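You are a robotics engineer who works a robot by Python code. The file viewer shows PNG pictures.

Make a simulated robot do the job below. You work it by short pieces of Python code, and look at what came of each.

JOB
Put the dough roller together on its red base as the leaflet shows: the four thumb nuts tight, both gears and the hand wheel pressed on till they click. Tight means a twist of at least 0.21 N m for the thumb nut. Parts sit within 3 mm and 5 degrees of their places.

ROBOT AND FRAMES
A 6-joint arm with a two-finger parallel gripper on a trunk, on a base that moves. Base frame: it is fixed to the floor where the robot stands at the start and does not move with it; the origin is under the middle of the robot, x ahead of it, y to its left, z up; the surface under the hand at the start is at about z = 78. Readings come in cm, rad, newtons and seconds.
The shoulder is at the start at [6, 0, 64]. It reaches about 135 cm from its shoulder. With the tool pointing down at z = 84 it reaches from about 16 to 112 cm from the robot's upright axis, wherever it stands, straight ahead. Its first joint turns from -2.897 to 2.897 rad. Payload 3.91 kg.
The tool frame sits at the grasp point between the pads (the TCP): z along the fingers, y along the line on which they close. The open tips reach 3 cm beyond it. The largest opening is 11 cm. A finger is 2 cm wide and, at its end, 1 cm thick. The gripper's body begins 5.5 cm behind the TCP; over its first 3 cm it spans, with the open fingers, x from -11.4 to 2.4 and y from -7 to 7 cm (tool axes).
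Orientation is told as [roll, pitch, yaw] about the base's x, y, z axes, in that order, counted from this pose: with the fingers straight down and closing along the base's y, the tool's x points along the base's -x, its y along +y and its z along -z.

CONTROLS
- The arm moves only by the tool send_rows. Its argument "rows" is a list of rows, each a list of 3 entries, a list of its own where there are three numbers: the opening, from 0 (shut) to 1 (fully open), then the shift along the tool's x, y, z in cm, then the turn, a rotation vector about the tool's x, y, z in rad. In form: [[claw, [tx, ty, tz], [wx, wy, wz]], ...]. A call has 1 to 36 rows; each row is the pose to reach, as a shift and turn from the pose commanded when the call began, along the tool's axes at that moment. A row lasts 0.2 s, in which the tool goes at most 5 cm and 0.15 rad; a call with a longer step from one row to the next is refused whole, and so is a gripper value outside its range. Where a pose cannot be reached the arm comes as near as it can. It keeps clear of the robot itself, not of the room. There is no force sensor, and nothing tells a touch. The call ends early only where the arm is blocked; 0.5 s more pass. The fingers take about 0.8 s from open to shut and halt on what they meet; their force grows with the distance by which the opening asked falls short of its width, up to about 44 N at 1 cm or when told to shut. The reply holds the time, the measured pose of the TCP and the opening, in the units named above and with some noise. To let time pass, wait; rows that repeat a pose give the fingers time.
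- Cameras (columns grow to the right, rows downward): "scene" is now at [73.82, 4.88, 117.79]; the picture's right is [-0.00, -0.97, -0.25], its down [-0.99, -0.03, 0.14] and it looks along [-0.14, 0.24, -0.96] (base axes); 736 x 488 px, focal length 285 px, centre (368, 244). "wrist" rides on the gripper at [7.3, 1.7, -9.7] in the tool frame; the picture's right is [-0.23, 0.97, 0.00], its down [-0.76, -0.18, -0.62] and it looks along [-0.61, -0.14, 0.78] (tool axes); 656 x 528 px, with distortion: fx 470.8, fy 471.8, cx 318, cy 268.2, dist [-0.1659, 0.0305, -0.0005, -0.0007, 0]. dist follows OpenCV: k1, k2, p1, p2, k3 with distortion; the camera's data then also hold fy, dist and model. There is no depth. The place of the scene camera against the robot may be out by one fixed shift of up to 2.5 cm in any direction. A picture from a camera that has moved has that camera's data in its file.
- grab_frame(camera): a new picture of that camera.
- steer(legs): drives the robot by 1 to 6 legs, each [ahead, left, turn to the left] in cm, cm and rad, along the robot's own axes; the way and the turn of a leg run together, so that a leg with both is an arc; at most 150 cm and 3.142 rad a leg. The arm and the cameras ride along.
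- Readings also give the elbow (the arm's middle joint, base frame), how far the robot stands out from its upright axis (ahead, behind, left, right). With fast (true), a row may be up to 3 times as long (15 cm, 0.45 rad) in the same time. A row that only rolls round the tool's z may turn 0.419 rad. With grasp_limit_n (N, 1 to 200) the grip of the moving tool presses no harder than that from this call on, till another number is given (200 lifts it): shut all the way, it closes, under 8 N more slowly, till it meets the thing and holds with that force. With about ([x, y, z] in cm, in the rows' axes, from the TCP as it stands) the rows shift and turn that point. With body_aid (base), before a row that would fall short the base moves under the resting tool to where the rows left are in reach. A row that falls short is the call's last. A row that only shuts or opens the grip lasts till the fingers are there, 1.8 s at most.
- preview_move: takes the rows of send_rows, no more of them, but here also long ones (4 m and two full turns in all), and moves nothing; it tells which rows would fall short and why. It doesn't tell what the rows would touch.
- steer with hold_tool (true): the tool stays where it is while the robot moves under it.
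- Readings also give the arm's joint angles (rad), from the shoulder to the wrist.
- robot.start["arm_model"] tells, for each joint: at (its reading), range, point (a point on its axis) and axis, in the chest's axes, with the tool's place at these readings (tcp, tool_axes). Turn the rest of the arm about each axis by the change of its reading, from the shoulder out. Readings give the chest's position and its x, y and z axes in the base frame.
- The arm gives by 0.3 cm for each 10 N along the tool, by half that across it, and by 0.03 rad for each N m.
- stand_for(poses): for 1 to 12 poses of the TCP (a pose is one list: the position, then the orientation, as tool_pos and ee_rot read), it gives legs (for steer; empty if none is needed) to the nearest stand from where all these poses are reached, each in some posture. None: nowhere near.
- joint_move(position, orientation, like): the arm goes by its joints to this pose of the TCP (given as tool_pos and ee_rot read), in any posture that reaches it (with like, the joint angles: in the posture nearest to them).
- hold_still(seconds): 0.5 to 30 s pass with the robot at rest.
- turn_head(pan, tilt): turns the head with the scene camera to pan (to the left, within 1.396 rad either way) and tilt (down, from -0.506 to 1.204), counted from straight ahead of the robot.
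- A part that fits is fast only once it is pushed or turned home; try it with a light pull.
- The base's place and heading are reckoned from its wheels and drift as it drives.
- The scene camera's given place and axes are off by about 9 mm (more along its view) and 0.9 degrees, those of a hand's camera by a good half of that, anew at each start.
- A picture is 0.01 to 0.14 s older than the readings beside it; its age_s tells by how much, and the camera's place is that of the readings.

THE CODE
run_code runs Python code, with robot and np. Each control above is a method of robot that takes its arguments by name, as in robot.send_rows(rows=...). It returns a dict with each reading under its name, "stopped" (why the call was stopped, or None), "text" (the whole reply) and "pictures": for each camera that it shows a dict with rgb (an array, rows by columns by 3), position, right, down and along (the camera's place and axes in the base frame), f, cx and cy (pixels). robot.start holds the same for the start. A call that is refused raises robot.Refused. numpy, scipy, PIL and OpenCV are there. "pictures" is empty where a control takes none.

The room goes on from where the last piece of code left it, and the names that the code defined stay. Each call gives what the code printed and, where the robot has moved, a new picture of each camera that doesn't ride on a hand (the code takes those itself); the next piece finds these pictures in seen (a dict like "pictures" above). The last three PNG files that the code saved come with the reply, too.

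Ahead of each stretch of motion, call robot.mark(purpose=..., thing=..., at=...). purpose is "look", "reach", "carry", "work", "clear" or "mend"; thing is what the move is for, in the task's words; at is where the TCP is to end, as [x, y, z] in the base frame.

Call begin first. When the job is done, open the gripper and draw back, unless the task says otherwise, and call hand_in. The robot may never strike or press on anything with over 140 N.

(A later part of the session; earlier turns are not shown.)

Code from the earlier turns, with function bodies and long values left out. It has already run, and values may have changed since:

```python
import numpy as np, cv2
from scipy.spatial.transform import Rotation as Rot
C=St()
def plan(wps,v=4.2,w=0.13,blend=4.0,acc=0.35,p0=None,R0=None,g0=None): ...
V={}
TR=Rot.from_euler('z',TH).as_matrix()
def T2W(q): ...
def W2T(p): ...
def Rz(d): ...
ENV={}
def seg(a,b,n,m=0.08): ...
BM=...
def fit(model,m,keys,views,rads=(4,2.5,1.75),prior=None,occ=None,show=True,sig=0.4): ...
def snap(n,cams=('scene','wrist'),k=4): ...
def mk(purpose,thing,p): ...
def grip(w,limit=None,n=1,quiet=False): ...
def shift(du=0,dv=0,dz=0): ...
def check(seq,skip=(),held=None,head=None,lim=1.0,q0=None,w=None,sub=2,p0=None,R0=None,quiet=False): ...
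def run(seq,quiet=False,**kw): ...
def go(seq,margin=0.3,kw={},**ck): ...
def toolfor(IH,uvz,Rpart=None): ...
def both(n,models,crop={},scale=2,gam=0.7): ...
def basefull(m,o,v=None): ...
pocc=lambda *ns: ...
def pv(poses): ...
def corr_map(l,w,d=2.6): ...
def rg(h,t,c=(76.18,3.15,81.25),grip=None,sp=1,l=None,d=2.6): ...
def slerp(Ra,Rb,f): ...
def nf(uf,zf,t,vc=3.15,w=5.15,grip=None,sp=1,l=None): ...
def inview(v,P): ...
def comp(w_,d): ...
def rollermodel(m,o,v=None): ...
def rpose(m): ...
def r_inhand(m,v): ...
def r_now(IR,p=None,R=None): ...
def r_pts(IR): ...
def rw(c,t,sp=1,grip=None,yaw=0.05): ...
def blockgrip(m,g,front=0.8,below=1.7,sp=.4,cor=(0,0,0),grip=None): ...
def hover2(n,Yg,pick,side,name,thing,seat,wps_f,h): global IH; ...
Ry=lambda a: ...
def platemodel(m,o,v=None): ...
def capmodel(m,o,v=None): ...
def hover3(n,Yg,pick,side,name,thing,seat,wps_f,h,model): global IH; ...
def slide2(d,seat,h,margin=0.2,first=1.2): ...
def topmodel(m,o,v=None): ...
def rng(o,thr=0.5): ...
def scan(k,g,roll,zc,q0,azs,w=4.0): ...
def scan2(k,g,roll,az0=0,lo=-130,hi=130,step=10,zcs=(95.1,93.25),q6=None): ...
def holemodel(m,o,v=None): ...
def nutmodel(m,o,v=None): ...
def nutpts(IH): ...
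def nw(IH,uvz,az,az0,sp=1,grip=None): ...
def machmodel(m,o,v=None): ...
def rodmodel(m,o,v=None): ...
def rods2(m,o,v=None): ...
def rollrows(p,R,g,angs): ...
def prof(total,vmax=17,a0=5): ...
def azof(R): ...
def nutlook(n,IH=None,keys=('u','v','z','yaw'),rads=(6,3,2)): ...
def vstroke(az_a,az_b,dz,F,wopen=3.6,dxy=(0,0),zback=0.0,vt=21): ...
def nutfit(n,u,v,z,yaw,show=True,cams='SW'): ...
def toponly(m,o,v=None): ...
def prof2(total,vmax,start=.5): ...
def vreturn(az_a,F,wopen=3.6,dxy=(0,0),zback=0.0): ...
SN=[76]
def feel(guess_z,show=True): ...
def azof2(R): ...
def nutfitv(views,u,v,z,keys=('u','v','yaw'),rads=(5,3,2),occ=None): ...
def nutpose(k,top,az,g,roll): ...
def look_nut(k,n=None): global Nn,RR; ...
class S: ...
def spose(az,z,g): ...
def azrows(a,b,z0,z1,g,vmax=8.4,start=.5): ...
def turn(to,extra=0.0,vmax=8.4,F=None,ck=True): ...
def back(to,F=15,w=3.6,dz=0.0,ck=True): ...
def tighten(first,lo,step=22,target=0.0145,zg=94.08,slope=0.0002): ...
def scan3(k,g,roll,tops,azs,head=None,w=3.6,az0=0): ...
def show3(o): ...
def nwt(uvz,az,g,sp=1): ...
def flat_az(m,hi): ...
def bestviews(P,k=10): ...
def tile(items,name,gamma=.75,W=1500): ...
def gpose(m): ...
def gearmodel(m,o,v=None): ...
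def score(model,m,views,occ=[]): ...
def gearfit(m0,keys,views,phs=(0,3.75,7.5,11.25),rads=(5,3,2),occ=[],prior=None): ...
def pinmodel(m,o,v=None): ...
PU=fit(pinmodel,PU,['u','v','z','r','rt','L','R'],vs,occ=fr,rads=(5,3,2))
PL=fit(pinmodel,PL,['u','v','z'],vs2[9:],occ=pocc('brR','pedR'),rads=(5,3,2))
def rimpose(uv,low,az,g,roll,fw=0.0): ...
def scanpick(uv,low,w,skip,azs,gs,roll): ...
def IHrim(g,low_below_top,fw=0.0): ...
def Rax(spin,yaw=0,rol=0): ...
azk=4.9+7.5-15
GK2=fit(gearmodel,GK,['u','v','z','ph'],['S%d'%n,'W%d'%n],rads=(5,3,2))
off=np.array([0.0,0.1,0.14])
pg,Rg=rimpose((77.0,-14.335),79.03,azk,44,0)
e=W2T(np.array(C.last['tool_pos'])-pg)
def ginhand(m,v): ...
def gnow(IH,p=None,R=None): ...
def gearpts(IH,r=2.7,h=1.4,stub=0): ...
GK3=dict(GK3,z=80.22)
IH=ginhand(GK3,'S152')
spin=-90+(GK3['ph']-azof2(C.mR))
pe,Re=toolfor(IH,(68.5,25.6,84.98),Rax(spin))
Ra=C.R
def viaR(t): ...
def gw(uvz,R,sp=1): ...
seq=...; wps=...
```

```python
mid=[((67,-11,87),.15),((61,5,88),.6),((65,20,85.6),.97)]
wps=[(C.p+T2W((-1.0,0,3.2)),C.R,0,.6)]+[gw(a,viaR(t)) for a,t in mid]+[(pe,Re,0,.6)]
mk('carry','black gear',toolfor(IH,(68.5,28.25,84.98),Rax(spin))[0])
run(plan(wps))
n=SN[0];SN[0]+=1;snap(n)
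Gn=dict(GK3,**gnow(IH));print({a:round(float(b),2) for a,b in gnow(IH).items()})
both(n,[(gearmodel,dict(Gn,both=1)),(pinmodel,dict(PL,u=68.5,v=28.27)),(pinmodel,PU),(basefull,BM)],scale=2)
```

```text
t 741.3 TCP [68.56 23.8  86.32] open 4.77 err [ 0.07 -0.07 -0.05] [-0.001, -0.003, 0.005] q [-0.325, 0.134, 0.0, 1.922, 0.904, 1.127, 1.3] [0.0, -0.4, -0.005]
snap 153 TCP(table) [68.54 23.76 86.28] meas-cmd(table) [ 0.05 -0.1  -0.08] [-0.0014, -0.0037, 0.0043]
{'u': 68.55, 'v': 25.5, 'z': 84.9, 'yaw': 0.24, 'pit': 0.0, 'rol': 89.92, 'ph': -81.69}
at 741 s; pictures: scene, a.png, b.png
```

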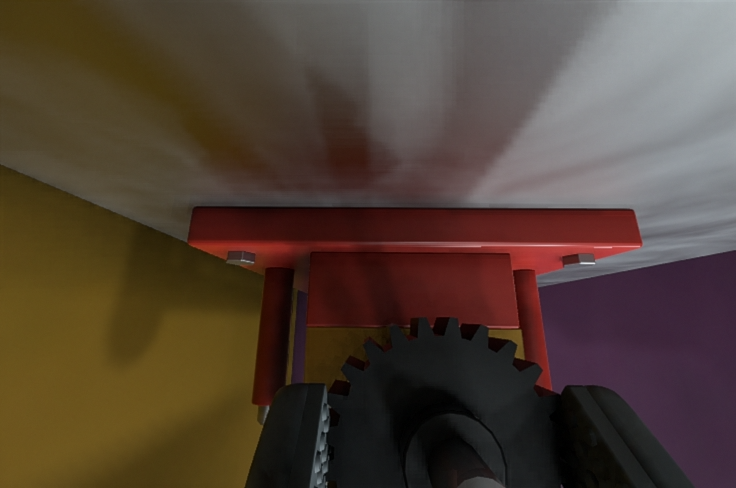

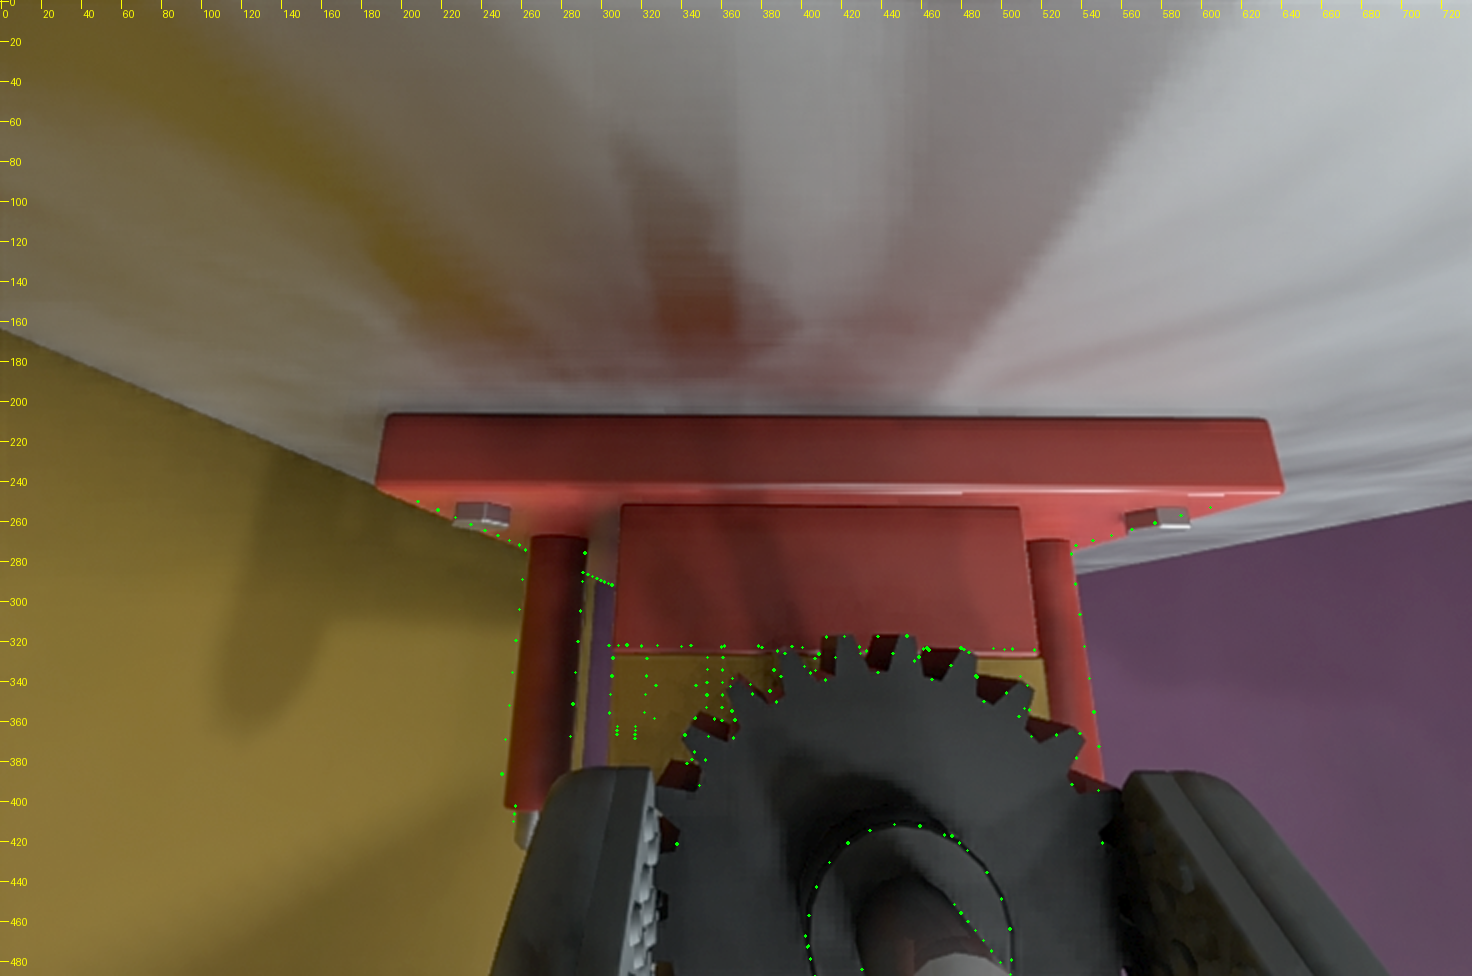

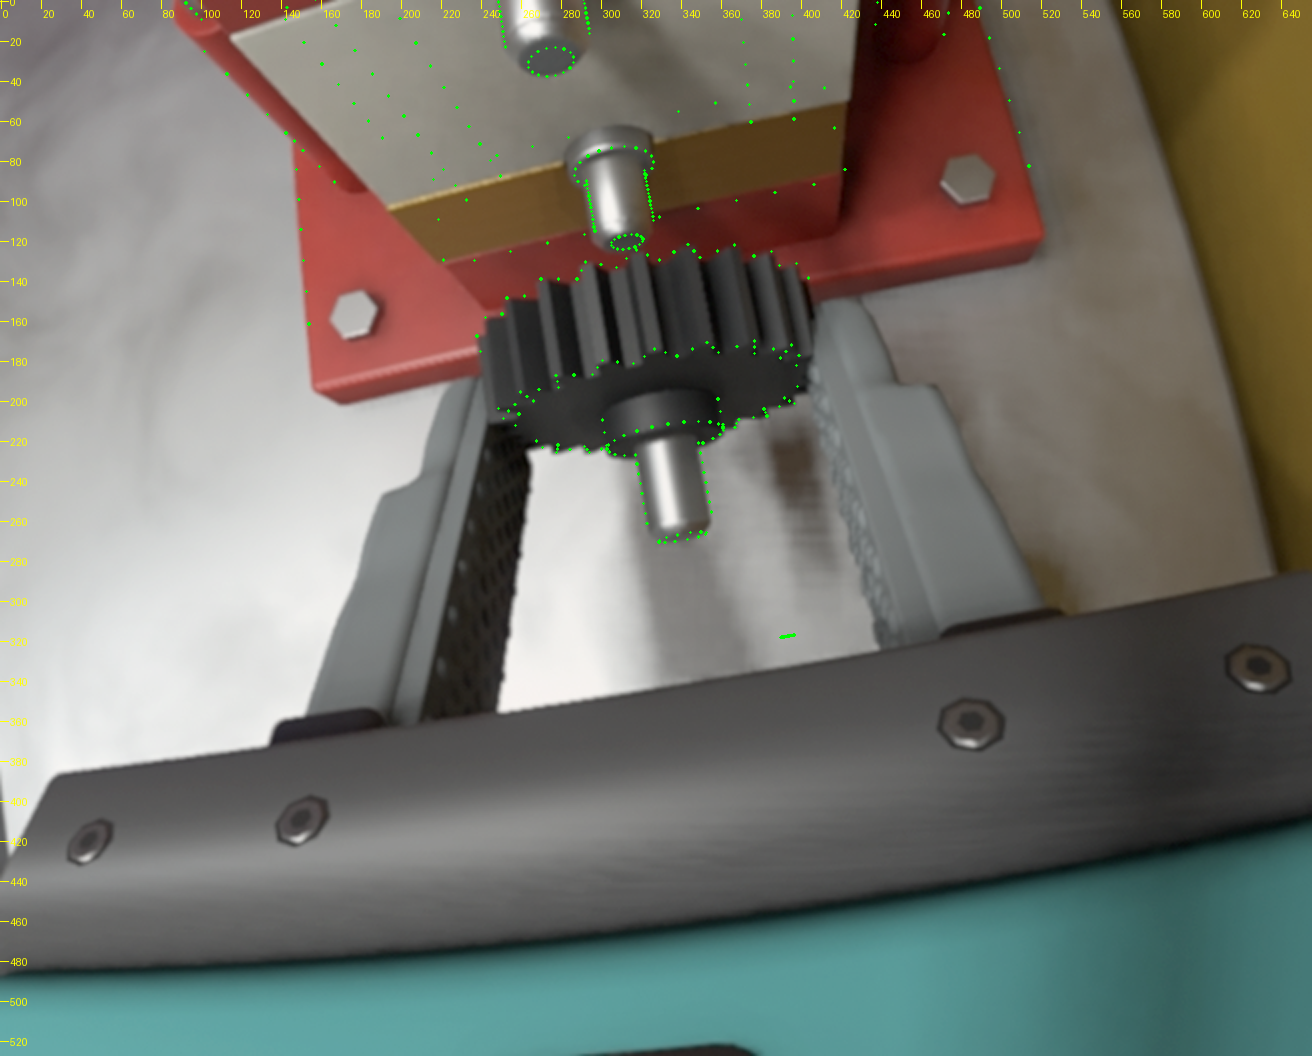

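```python
def sidemodel(m,o,v=None):
    R=TR@Rz(m.get('yaw',0));c=T2W((m['u'],m['v'],m['z']));f=lambda a,b,z:c+R@np.array([a,b,z-85.0])   # origin: machine centre at lower axle height
    E_=[];yb=-11.5;yf=-10.6
    E_+=[seg(f(-8.3,yb,79.5),f(8.3,yb,79.5),24),seg(f(-8.3,yb,78.03),f(8.3,yb,78.03),24)]
    for s in(-1,1):
        E_+=[seg(f(s*8.5,yb,78.1),f(s*8.5,yb,79.4),5),seg(f(s*8.5,yb+.2,79.5),f(s*8.5,yb+6,79.5),12),seg(f(s*4,yf,79.6),f(s*4,yf,91.7),36,.02)]
    for z in(79.5,82.5,85.0,90.0): E_+=[seg(f(-3.9,yf,z),f(-.9,yf,z),9),seg(f(.9,yf,z),f(3.9,yf,z),9)]
    pr=[('b',f(0,0,78.75),R,(8.5,11.5,.75)),('b',f(0,-9.5,85.6),R,(4,1.1,6.2))]
    return E_,pr
def gearocc(m):
    c,R=gpose(m);n=R[:,2];return [('c',c+n*.1,c-n*(m['h']+.1),m['ro']+.15)]+([('c',c,c+n*(m['sh']+.1),m['hr']+.1)] if m.get('hub') else [])
def look_gear(G0,pin,others=[],keys=('u','v','z','ph'),pics=True):
    global Gn,SD,Pn
    n=SN[0]-1;vs=['S%d'%n,'W%d'%n]
    Gp=dict(G0,**gnow(IH));Gn=fit(gearmodel,dict(Gp,both=1),list(keys),vs,rads=(3,2),show=False)
    oc=gearocc(Gn)+sum([gearocc(g) for g in others],[])
    SD=fit(sidemodel,dict(u=68.54,v=40.43,z=85.0),['u','v','z'],vs,occ=oc,rads=(6,3,2))
    print('gear by hand',np.round([Gp[k] for k in('u','v','z','yaw','rol','ph')],2),'seen',np.round([Gn[k] for k in('u','v','z','ph')],3),'side',np.round([SD[k] for k in 'uvz'],3))
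    ms=[(gearmodel,Gn),(sidemodel,SD)]
    if pin is not None:
        Pn=fit(pinmodel,dict(pin,u=SD['u'],z=pin['z']-85+SD['z']),['u','v'],vs,occ=oc,rads=(4,2));ms.append((pinmodel,Pn))
    if pics: both(n,ms,crop={'S':(160,180,680,488),'W':(160,0,480,300)},scale={'S':2.5,'W':3.5})
PL=dict(PU,z=84.98,v=28.25,rt=.36)
look_gear(GK3,PL)
for v_ in ('S153','W153'): fit(sidemodel,SD,['u','v','z'],[v_],occ=gearocc(Gn),rads=(3,2))
fit(gearmodel,Gn,['u','v','z','ph','yaw','rol'],['S153','W153'],rads=(3,2));
```

```text
{'u': (68.503, 0.004), 'v': (40.557, 0.007), 'z': (85.0, 0.007)} [('S153', 118, 1.19), ('W153', 142, 0.57)]
gear by hand [ 68.55  25.5   84.9    0.24  89.92 -81.69] seen [ 68.55  25.47  84.89 -81.83] side [68.5  40.56 85.  ]
{'u': (68.453, 0.005), 'v': (28.256, 0.01)} [('S153', 0, None), ('W153', 51, 0.23)]
{'u': (68.506, 0.007), 'v': (40.652, 0.011), 'z': (85.057, 0.006)} [('S153', 106, 0.41)]
{'u': (68.504, 0.005), 'v': (40.558, 0.008), 'z': (84.933, 0.016)} [('W153', 140, 0.47)]
{'u': (68.551, 0.004), 'v': (25.47, 0.004), 'z': (84.885, 0.004), 'ph': (-81.873, 0.107), 'yaw': (0.248, 0.135), 'rol': (90.045, 0.137)} [('S153', 74, 0.45), ('W153', 112, 0.45)]
at 741 s; pictures: a.png, b.png
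```

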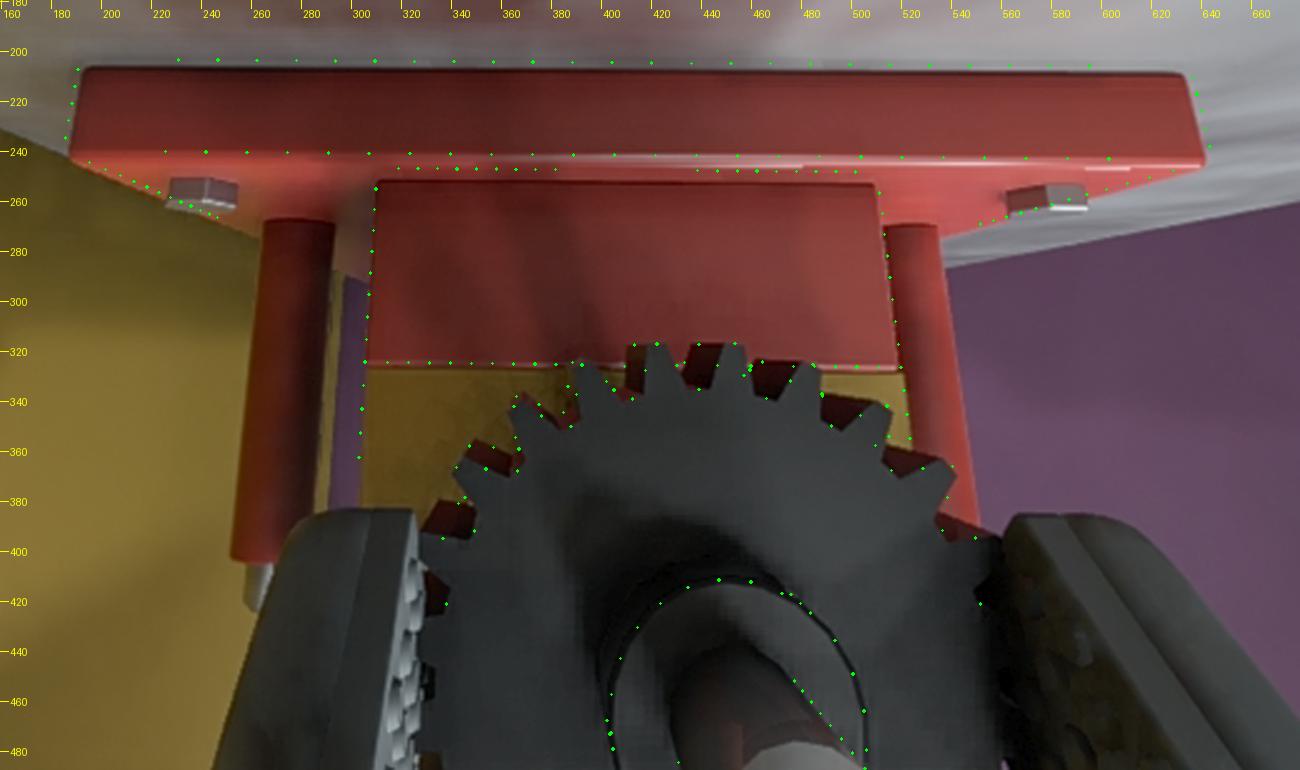

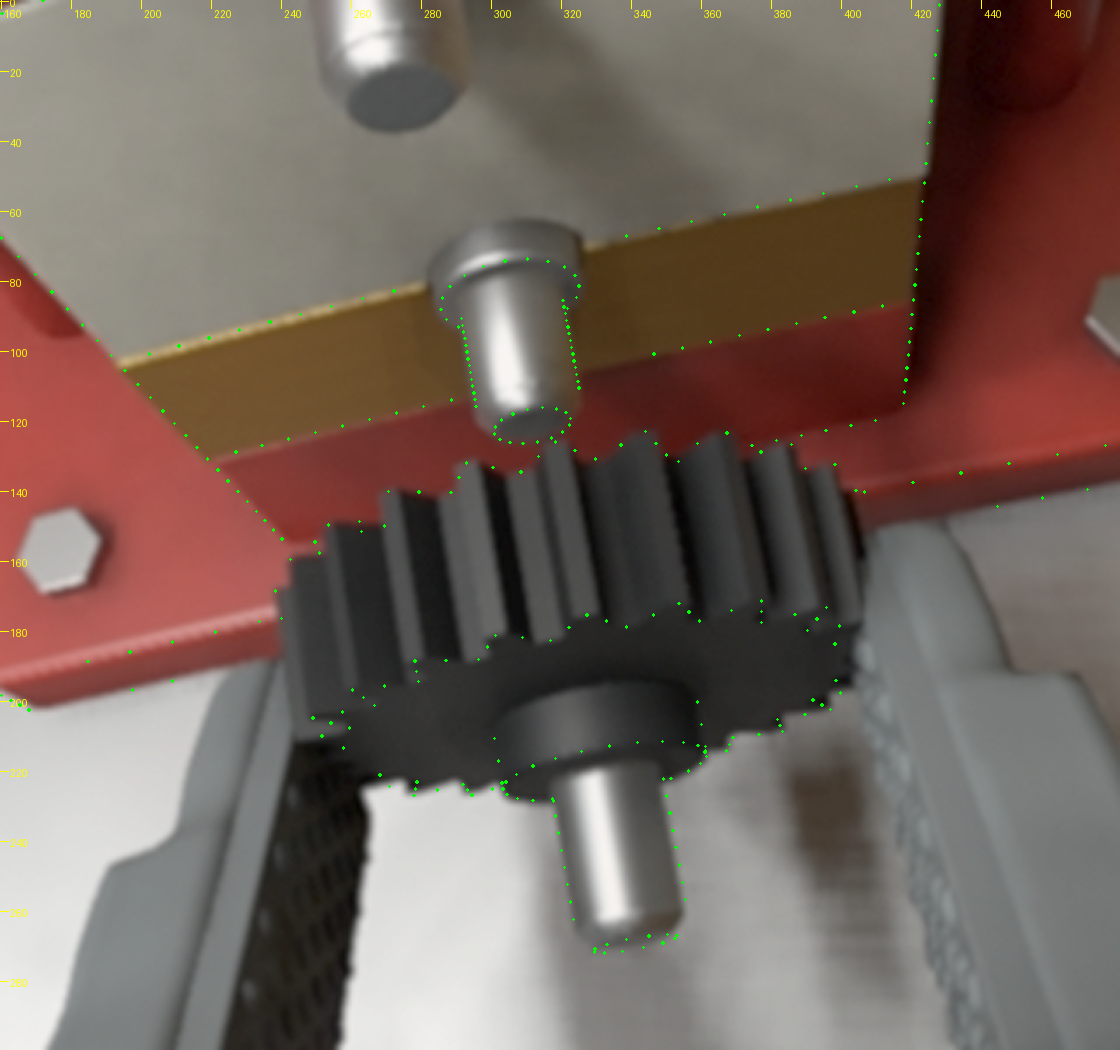

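```python
mk('work','black gear',shift(-0.09,2.8,0.12))
run(plan([(shift(-0.09,1.0,0.12),C.R,0,.3),(shift(-0.09,1.8,0.12),C.R,0,.15)],blend=0.3))
n=SN[0];SN[0]+=1;snap(n);look_gear(GK3,None)
```

```text
t 742.4 TCP [68.44 25.33 86.37] open 4.77 err [ 0.05 -0.34 -0.12] [-0.001, -0.003, 0.005] q [-0.353, 0.136, 0.0, 1.915, 0.908, 1.112, 1.319] [0.0, -0.4, -0.005]
snap 154 TCP(table) [68.42 25.4  86.4 ] meas-cmd(table) [ 0.03 -0.26 -0.09] [-0.0012, -0.0034, 0.0039]
{'u': (68.521, 0.004), 'v': (40.426, 0.006), 'z': (85.027, 0.005)} [('S154', 100, 0.6), ('W154', 123, 0.9)]
gear by hand [ 68.44  27.14  85.01   0.22  89.93 -81.71] seen [ 68.44  27.11  85.   -81.86] side [68.52 40.43 85.03]
at 742 s; pictures: scene, a.png, b.png
```

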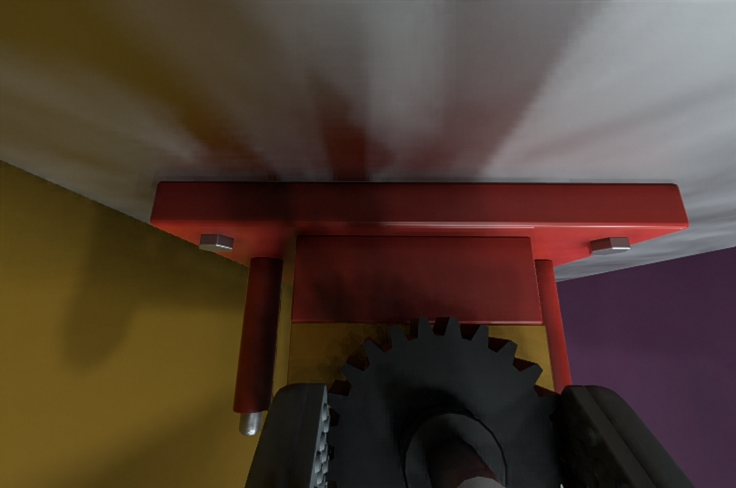

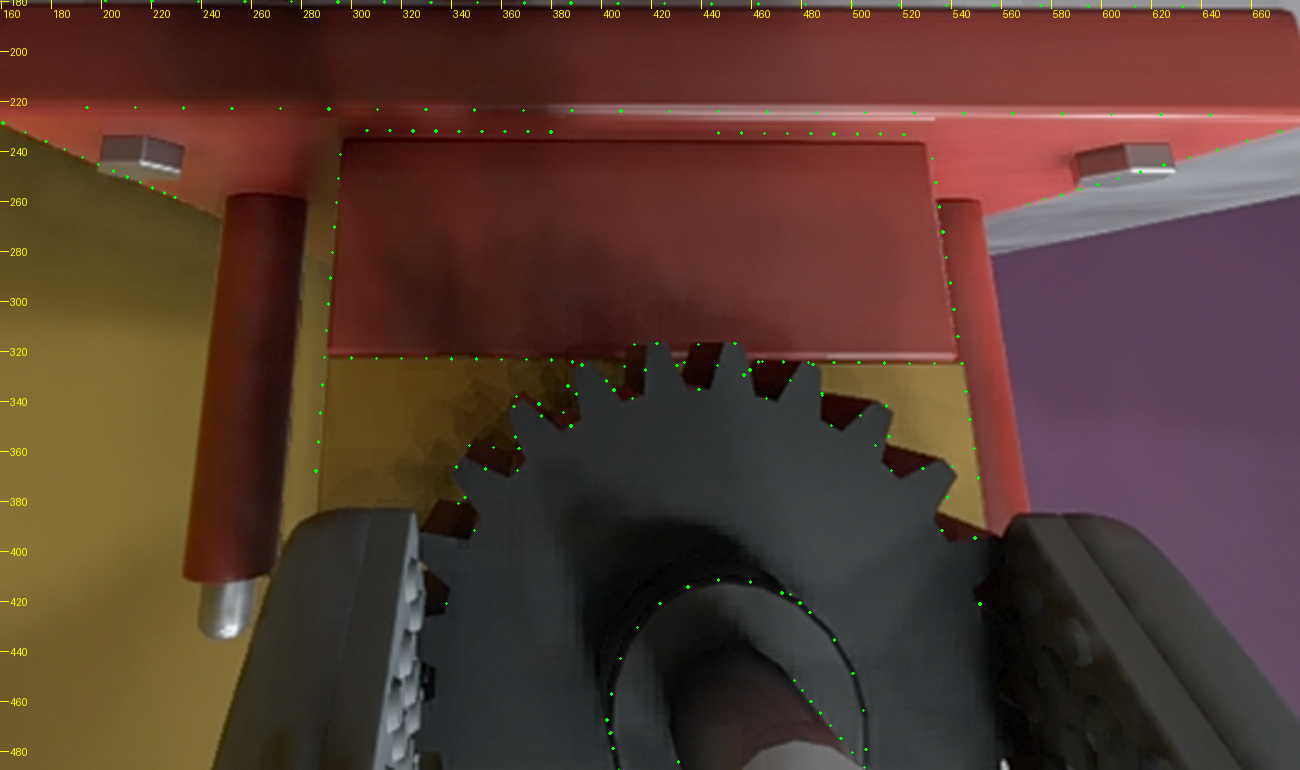

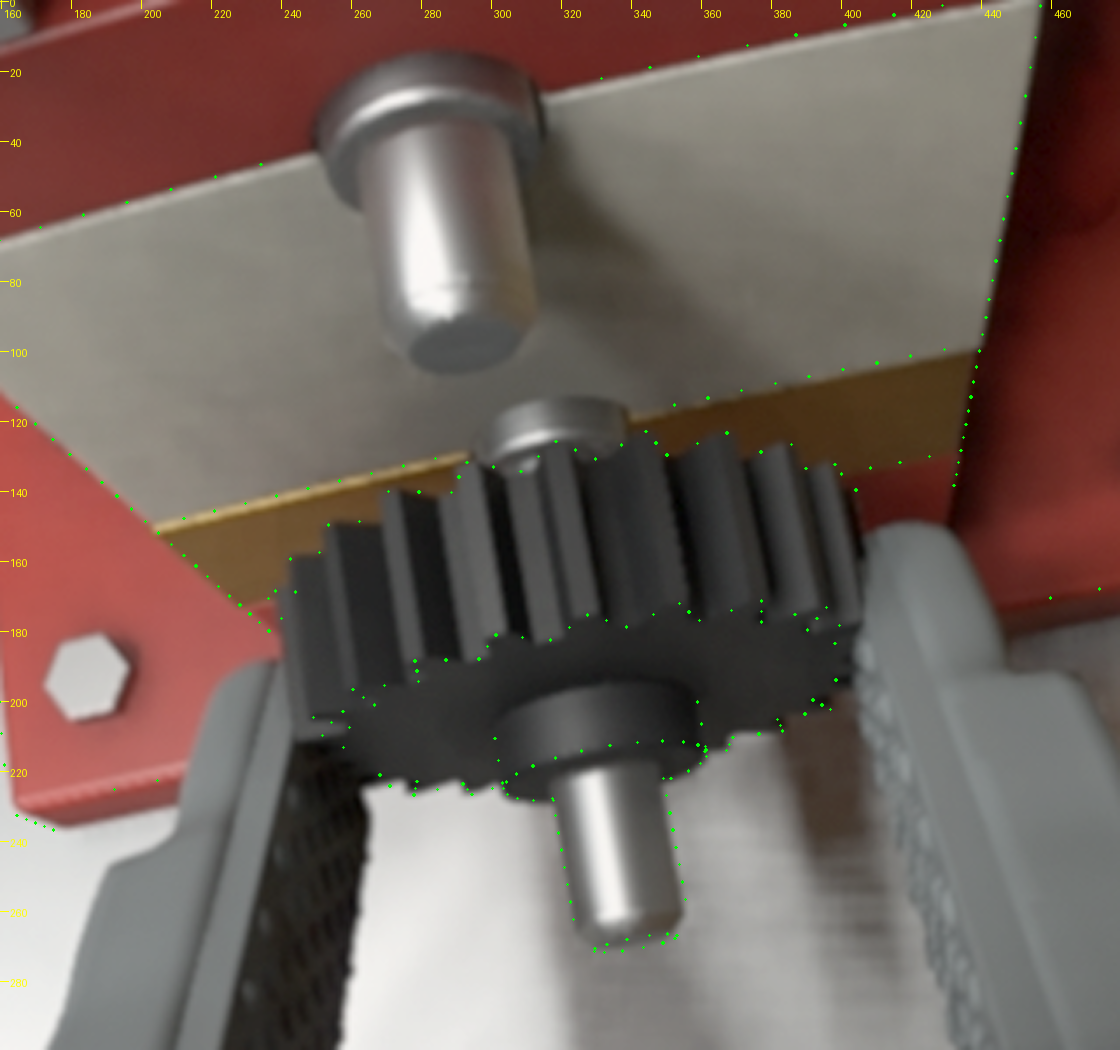

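```python
def rel(): return round(Gn['v']-SD['v']+40.43,3),round(Gn['u']-SD['u'],3),round(Gn['z']-SD['z']+85,3)
def pushg(dv,G0,dz=0,du=0,sp=.15,others=[],pics=True):
    run(plan([(shift(du,dv,dz),C.R,0,sp)]))
    n=SN[0];SN[0]+=1;snap(n);look_gear(G0,None,others,pics=pics);print('rel v,du,z',rel(),'cmd v',round(gnow(IH,C.p,C.R)['v'],2),'slip',round(Gn['v']-gnow(IH)['v'],3))
print(rel(),gnow(IH,C.p,C.R)['v'])
pushg(1.1,GK3)
```

```text
(np.float64(27.113), np.float64(-0.084), np.float64(84.968)) 27.39999999999999
t 743.2 TCP [68.48 26.45 86.4 ] open 4.77 err [ 0.08 -0.32 -0.09] [-0.002, -0.004, -0.002] q [-0.368, 0.138, 0.0, 1.913, 0.909, 1.098, 1.333] [0.0, -0.4, -0.005]
snap 155 TCP(table) [68.46 26.46 86.4 ] meas-cmd(table) [ 0.07 -0.31 -0.08] [-0.0017, -0.0045, -0.0011]
{'u': (68.516, 0.004), 'v': (40.501, 0.005), 'z': (85.054, 0.004)} [('S155', 91, 0.48), ('W155', 114, 0.93)]
gear by hand [ 68.48  28.19  85.02  -0.06  89.9  -81.65] seen [ 68.49  28.16  85.   -81.78] side [68.52 40.5  85.05]
rel v,du,z (np.float64(28.089), np.float64(-0.029), np.float64(84.948)) cmd v 28.5 slip -0.032
at 743 s; pictures: scene, a.png, b.png
```

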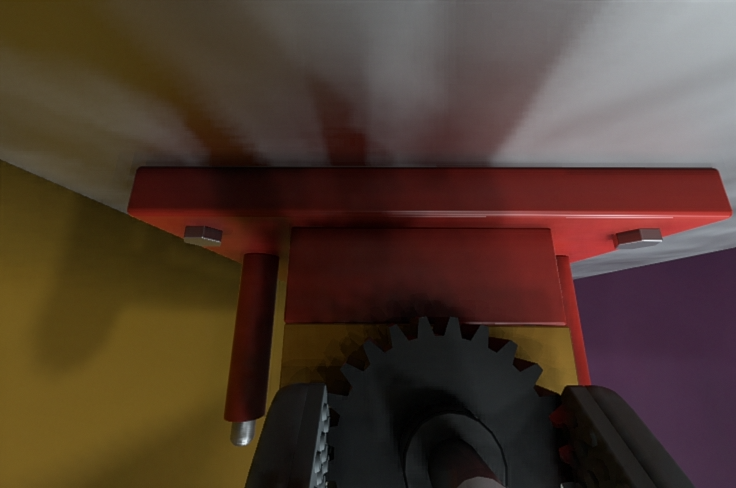

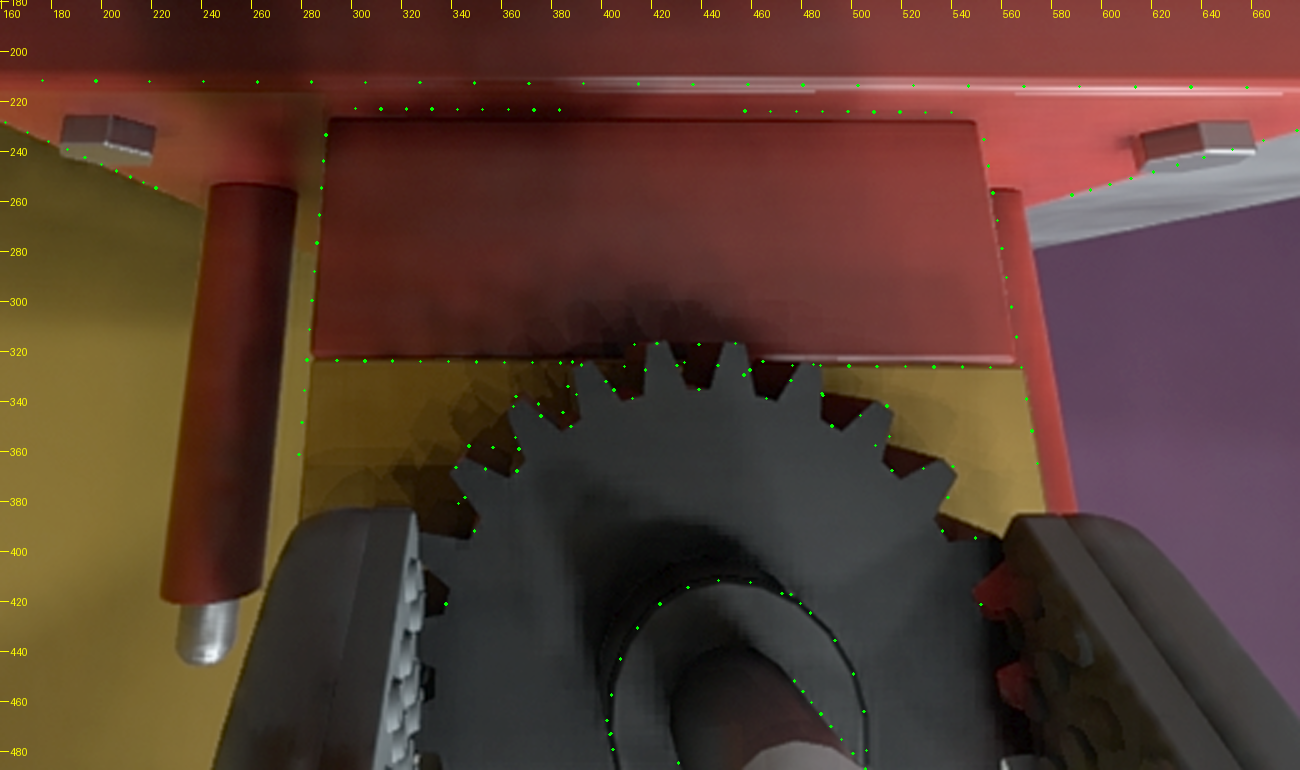

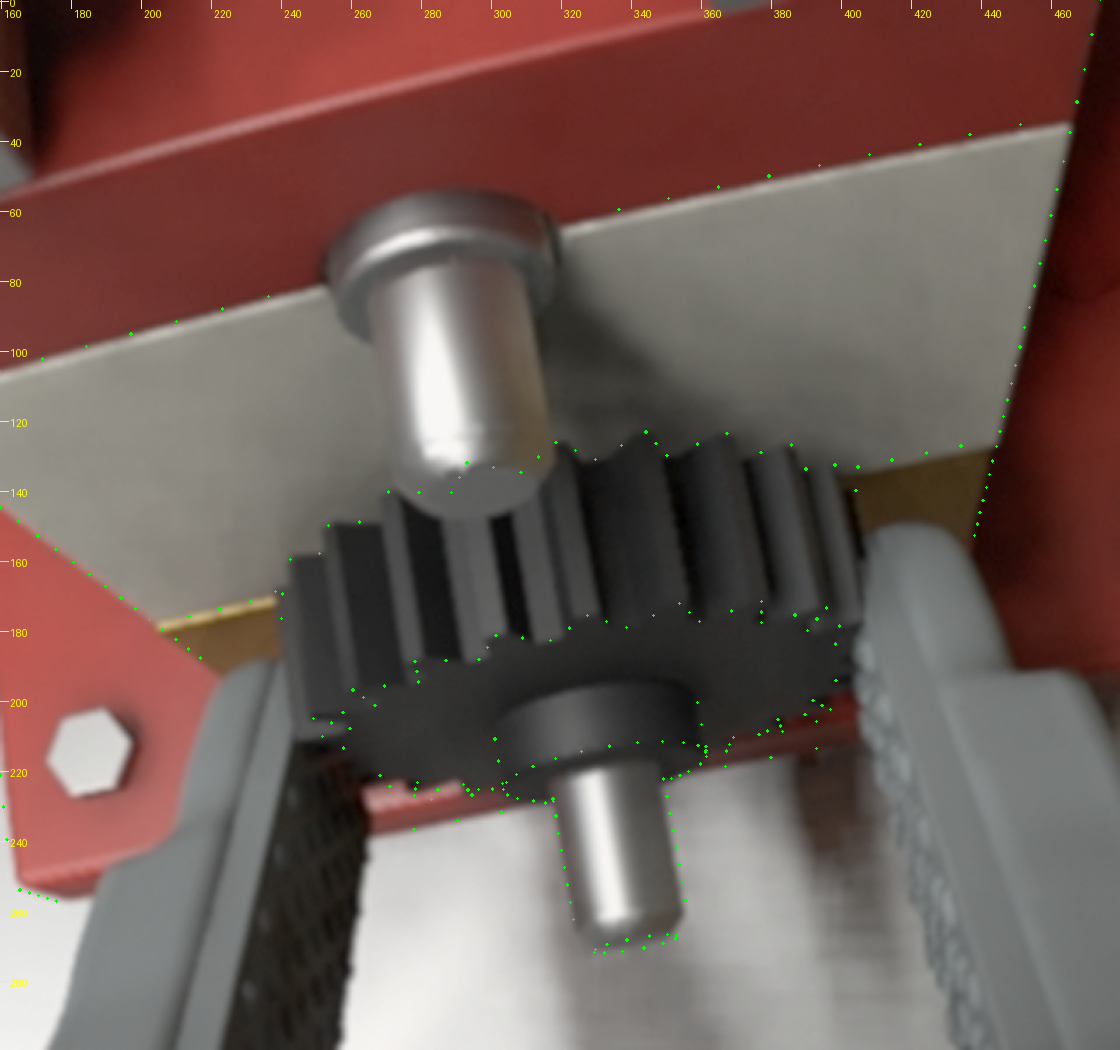

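```python
pushg(0.6,GK3,dz=-0.08,sp=.1)
```

```text
t 743.9 TCP [68.43 26.73 86.45] open 4.77 err [ 0.04 -0.64  0.04] [-0.003, -0.006, -0.004] q [-0.374, 0.138, 0.0, 1.911, 0.909, 1.093, 1.337] [0.01, -0.41, -0.007]
snap 156 TCP(table) [68.43 26.69 86.43] meas-cmd(table) [ 0.04 -0.68  0.03] [-0.0025, -0.0049, -0.0022]
{'u': (68.501, 0.004), 'v': (40.559, 0.005), 'z': (85.087, 0.004)} [('S156', 93, 0.43), ('W156', 108, 0.88)]
gear by hand [ 68.46  28.42  85.04  -0.13  89.85 -81.63] seen [ 68.46  28.39  85.03 -81.69] side [68.5  40.56 85.09]
rel v,du,z (np.float64(28.257), np.float64(-0.042), np.float64(84.942)) cmd v 29.1 slip -0.033
at 744 s; pictures: scene, a.png, b.png
```

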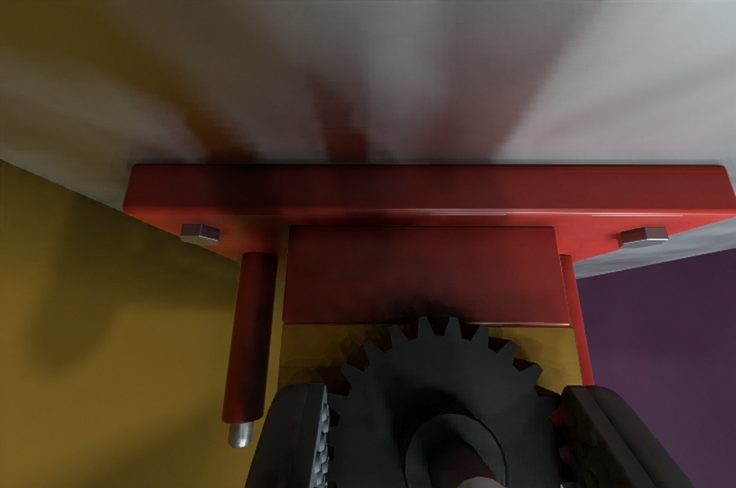

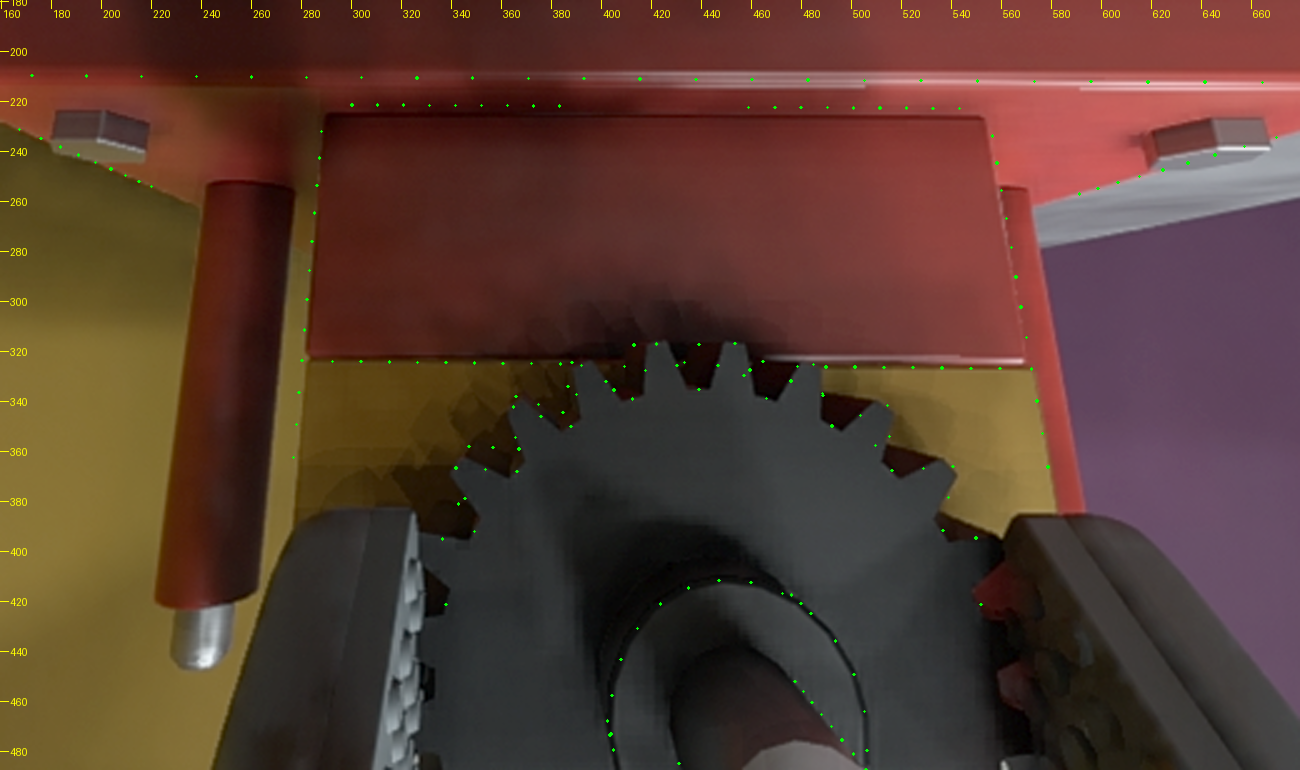

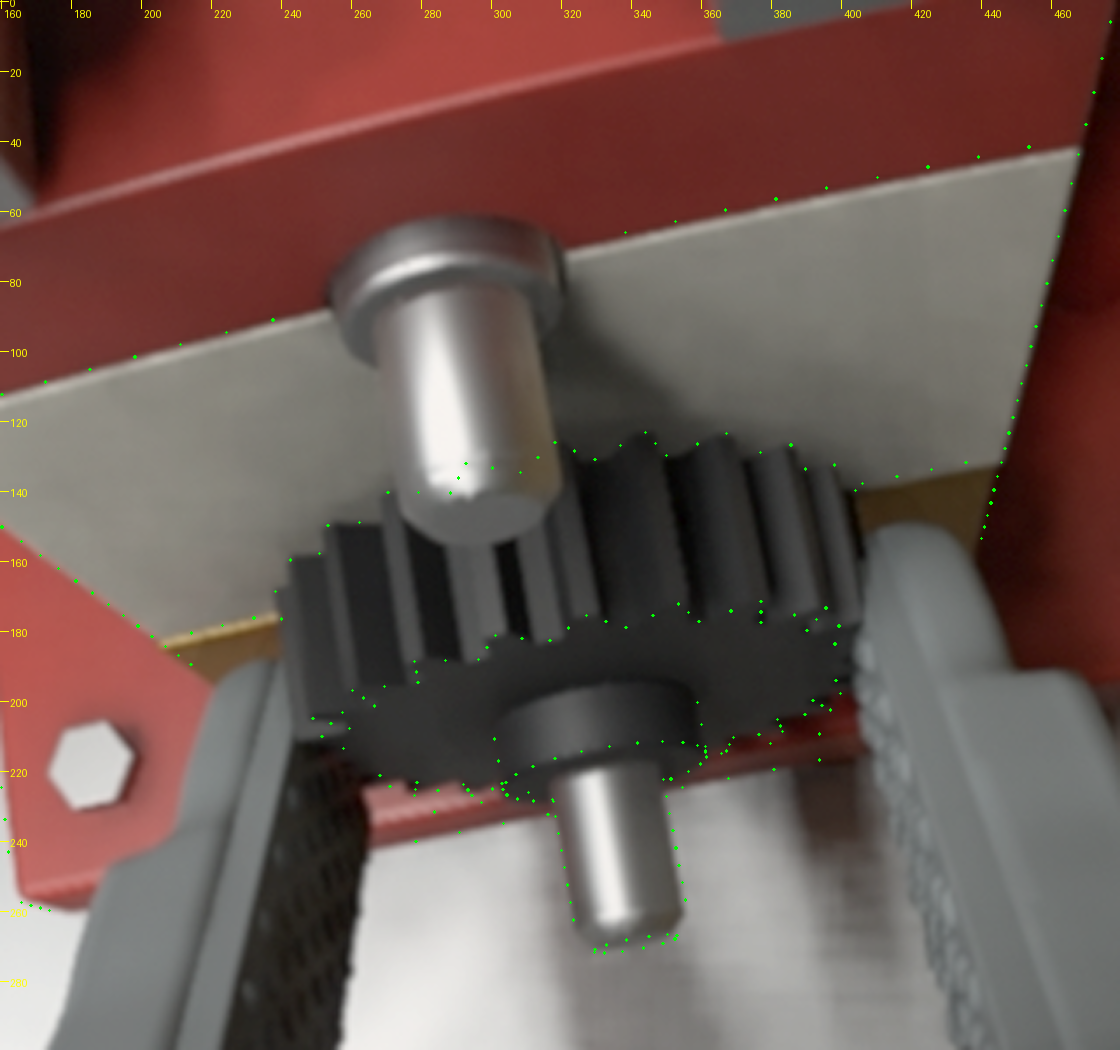

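```python
pushg(0.45,GK3,dz=-0.1,sp=.1,pics=False)
```

```text
t 744.4 TCP [68.46 26.73 86.46] open 4.77 err [ 0.07 -1.08  0.15] [-0.004, -0.005, -0.004] q [-0.375, 0.14, 0.0, 1.909, 0.906, 1.093, 1.34] [0.0, -0.42, -0.007]
snap 157 TCP(table) [68.47 26.69 86.44] meas-cmd(table) [ 0.07 -1.12  0.13] [-0.0045, -0.0042, -0.002]
{'u': (68.511, 0.004), 'v': (40.559, 0.005), 'z': (85.091, 0.004)} [('S157', 92, 0.45), ('W157', 106, 0.91)]
gear by hand [ 68.49  28.42  85.05  -0.12  89.74 -81.67] seen [ 68.49  28.38  85.03 -81.69] side [68.51 40.56 85.09]
rel v,du,z (np.float64(28.253), np.float64(-0.022), np.float64(84.943)) cmd v 29.55 slip -0.038
at 744 s; pictures: scene
```

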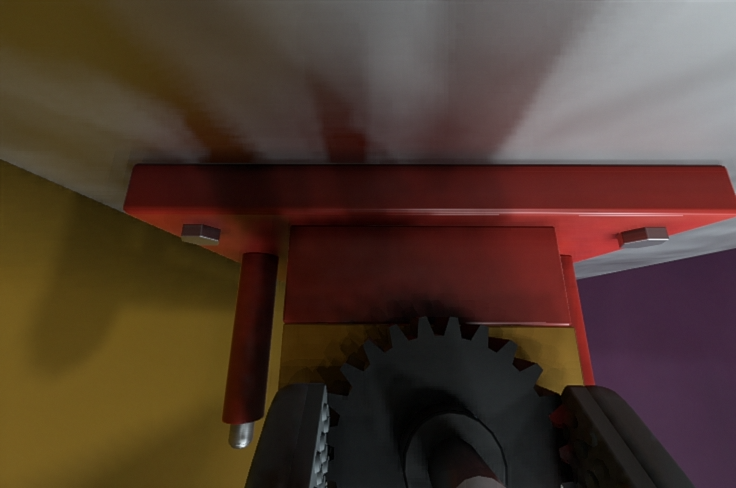

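```python
pushg(-1.6,GK3,dz=0.2,sp=.2,pics=False)
pushg(-0.25,GK3,dz=0.03,sp=.1)
```

```text
t 745.6 TCP [68.46 26.38 86.42] open 4.77 err [ 0.06  0.16 -0.09] [0.001, -0.006, -0.005] q [-0.363, 0.136, 0.0, 1.916, 0.916, 1.098, 1.326] [0.0, -0.38, -0.005]
snap 158 TCP(table) [68.43 26.34 86.41] meas-cmd(table) [ 0.04  0.12 -0.1 ] [0.0028, -0.0057, -0.0047]
{'u': (68.522, 0.004), 'v': (40.545, 0.005), 'z': (85.068, 0.005)} [('S158', 93, 0.52), ('W158', 110, 1.01)]
gear by hand [ 68.46  28.08  85.03  -0.27  90.16 -81.58] seen [ 68.46  28.05  85.01 -81.68] side [68.52 40.55 85.07]
rel v,du,z (np.float64(27.933), np.float64(-0.059), np.float64(84.945)) cmd v 27.95 slip -0.028
t 746.4 TCP [68.49 25.75 86.41] open 4.77 err [ 0.1  -0.21 -0.13] [0.002, -0.005, -0.003] q [-0.358, 0.136, 0.0, 1.915, 0.913, 1.107, 1.325] [0.0, -0.41, -0.005]
snap 159 TCP(table) [68.45 25.79 86.43] meas-cmd(table) [ 0.06 -0.17 -0.1 ] [0.0021, -0.0036, -0.001]
{'u': (68.541, 0.004), 'v': (40.469, 0.006), 'z': (85.027, 0.005)} [('S159', 104, 0.73), ('W159', 118, 0.96)]
gear by hand [ 68.48  27.53  85.05  -0.06  90.12 -81.7 ] seen [ 68.48  27.5   85.04 -81.86] side [68.54 40.47 85.03]
rel v,du,z (np.float64(27.463), np.float64(-0.064), np.float64(85.01)) cmd v 27.7 slip -0.026
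at 746 s; pictures: scene, a.png, b.png
```

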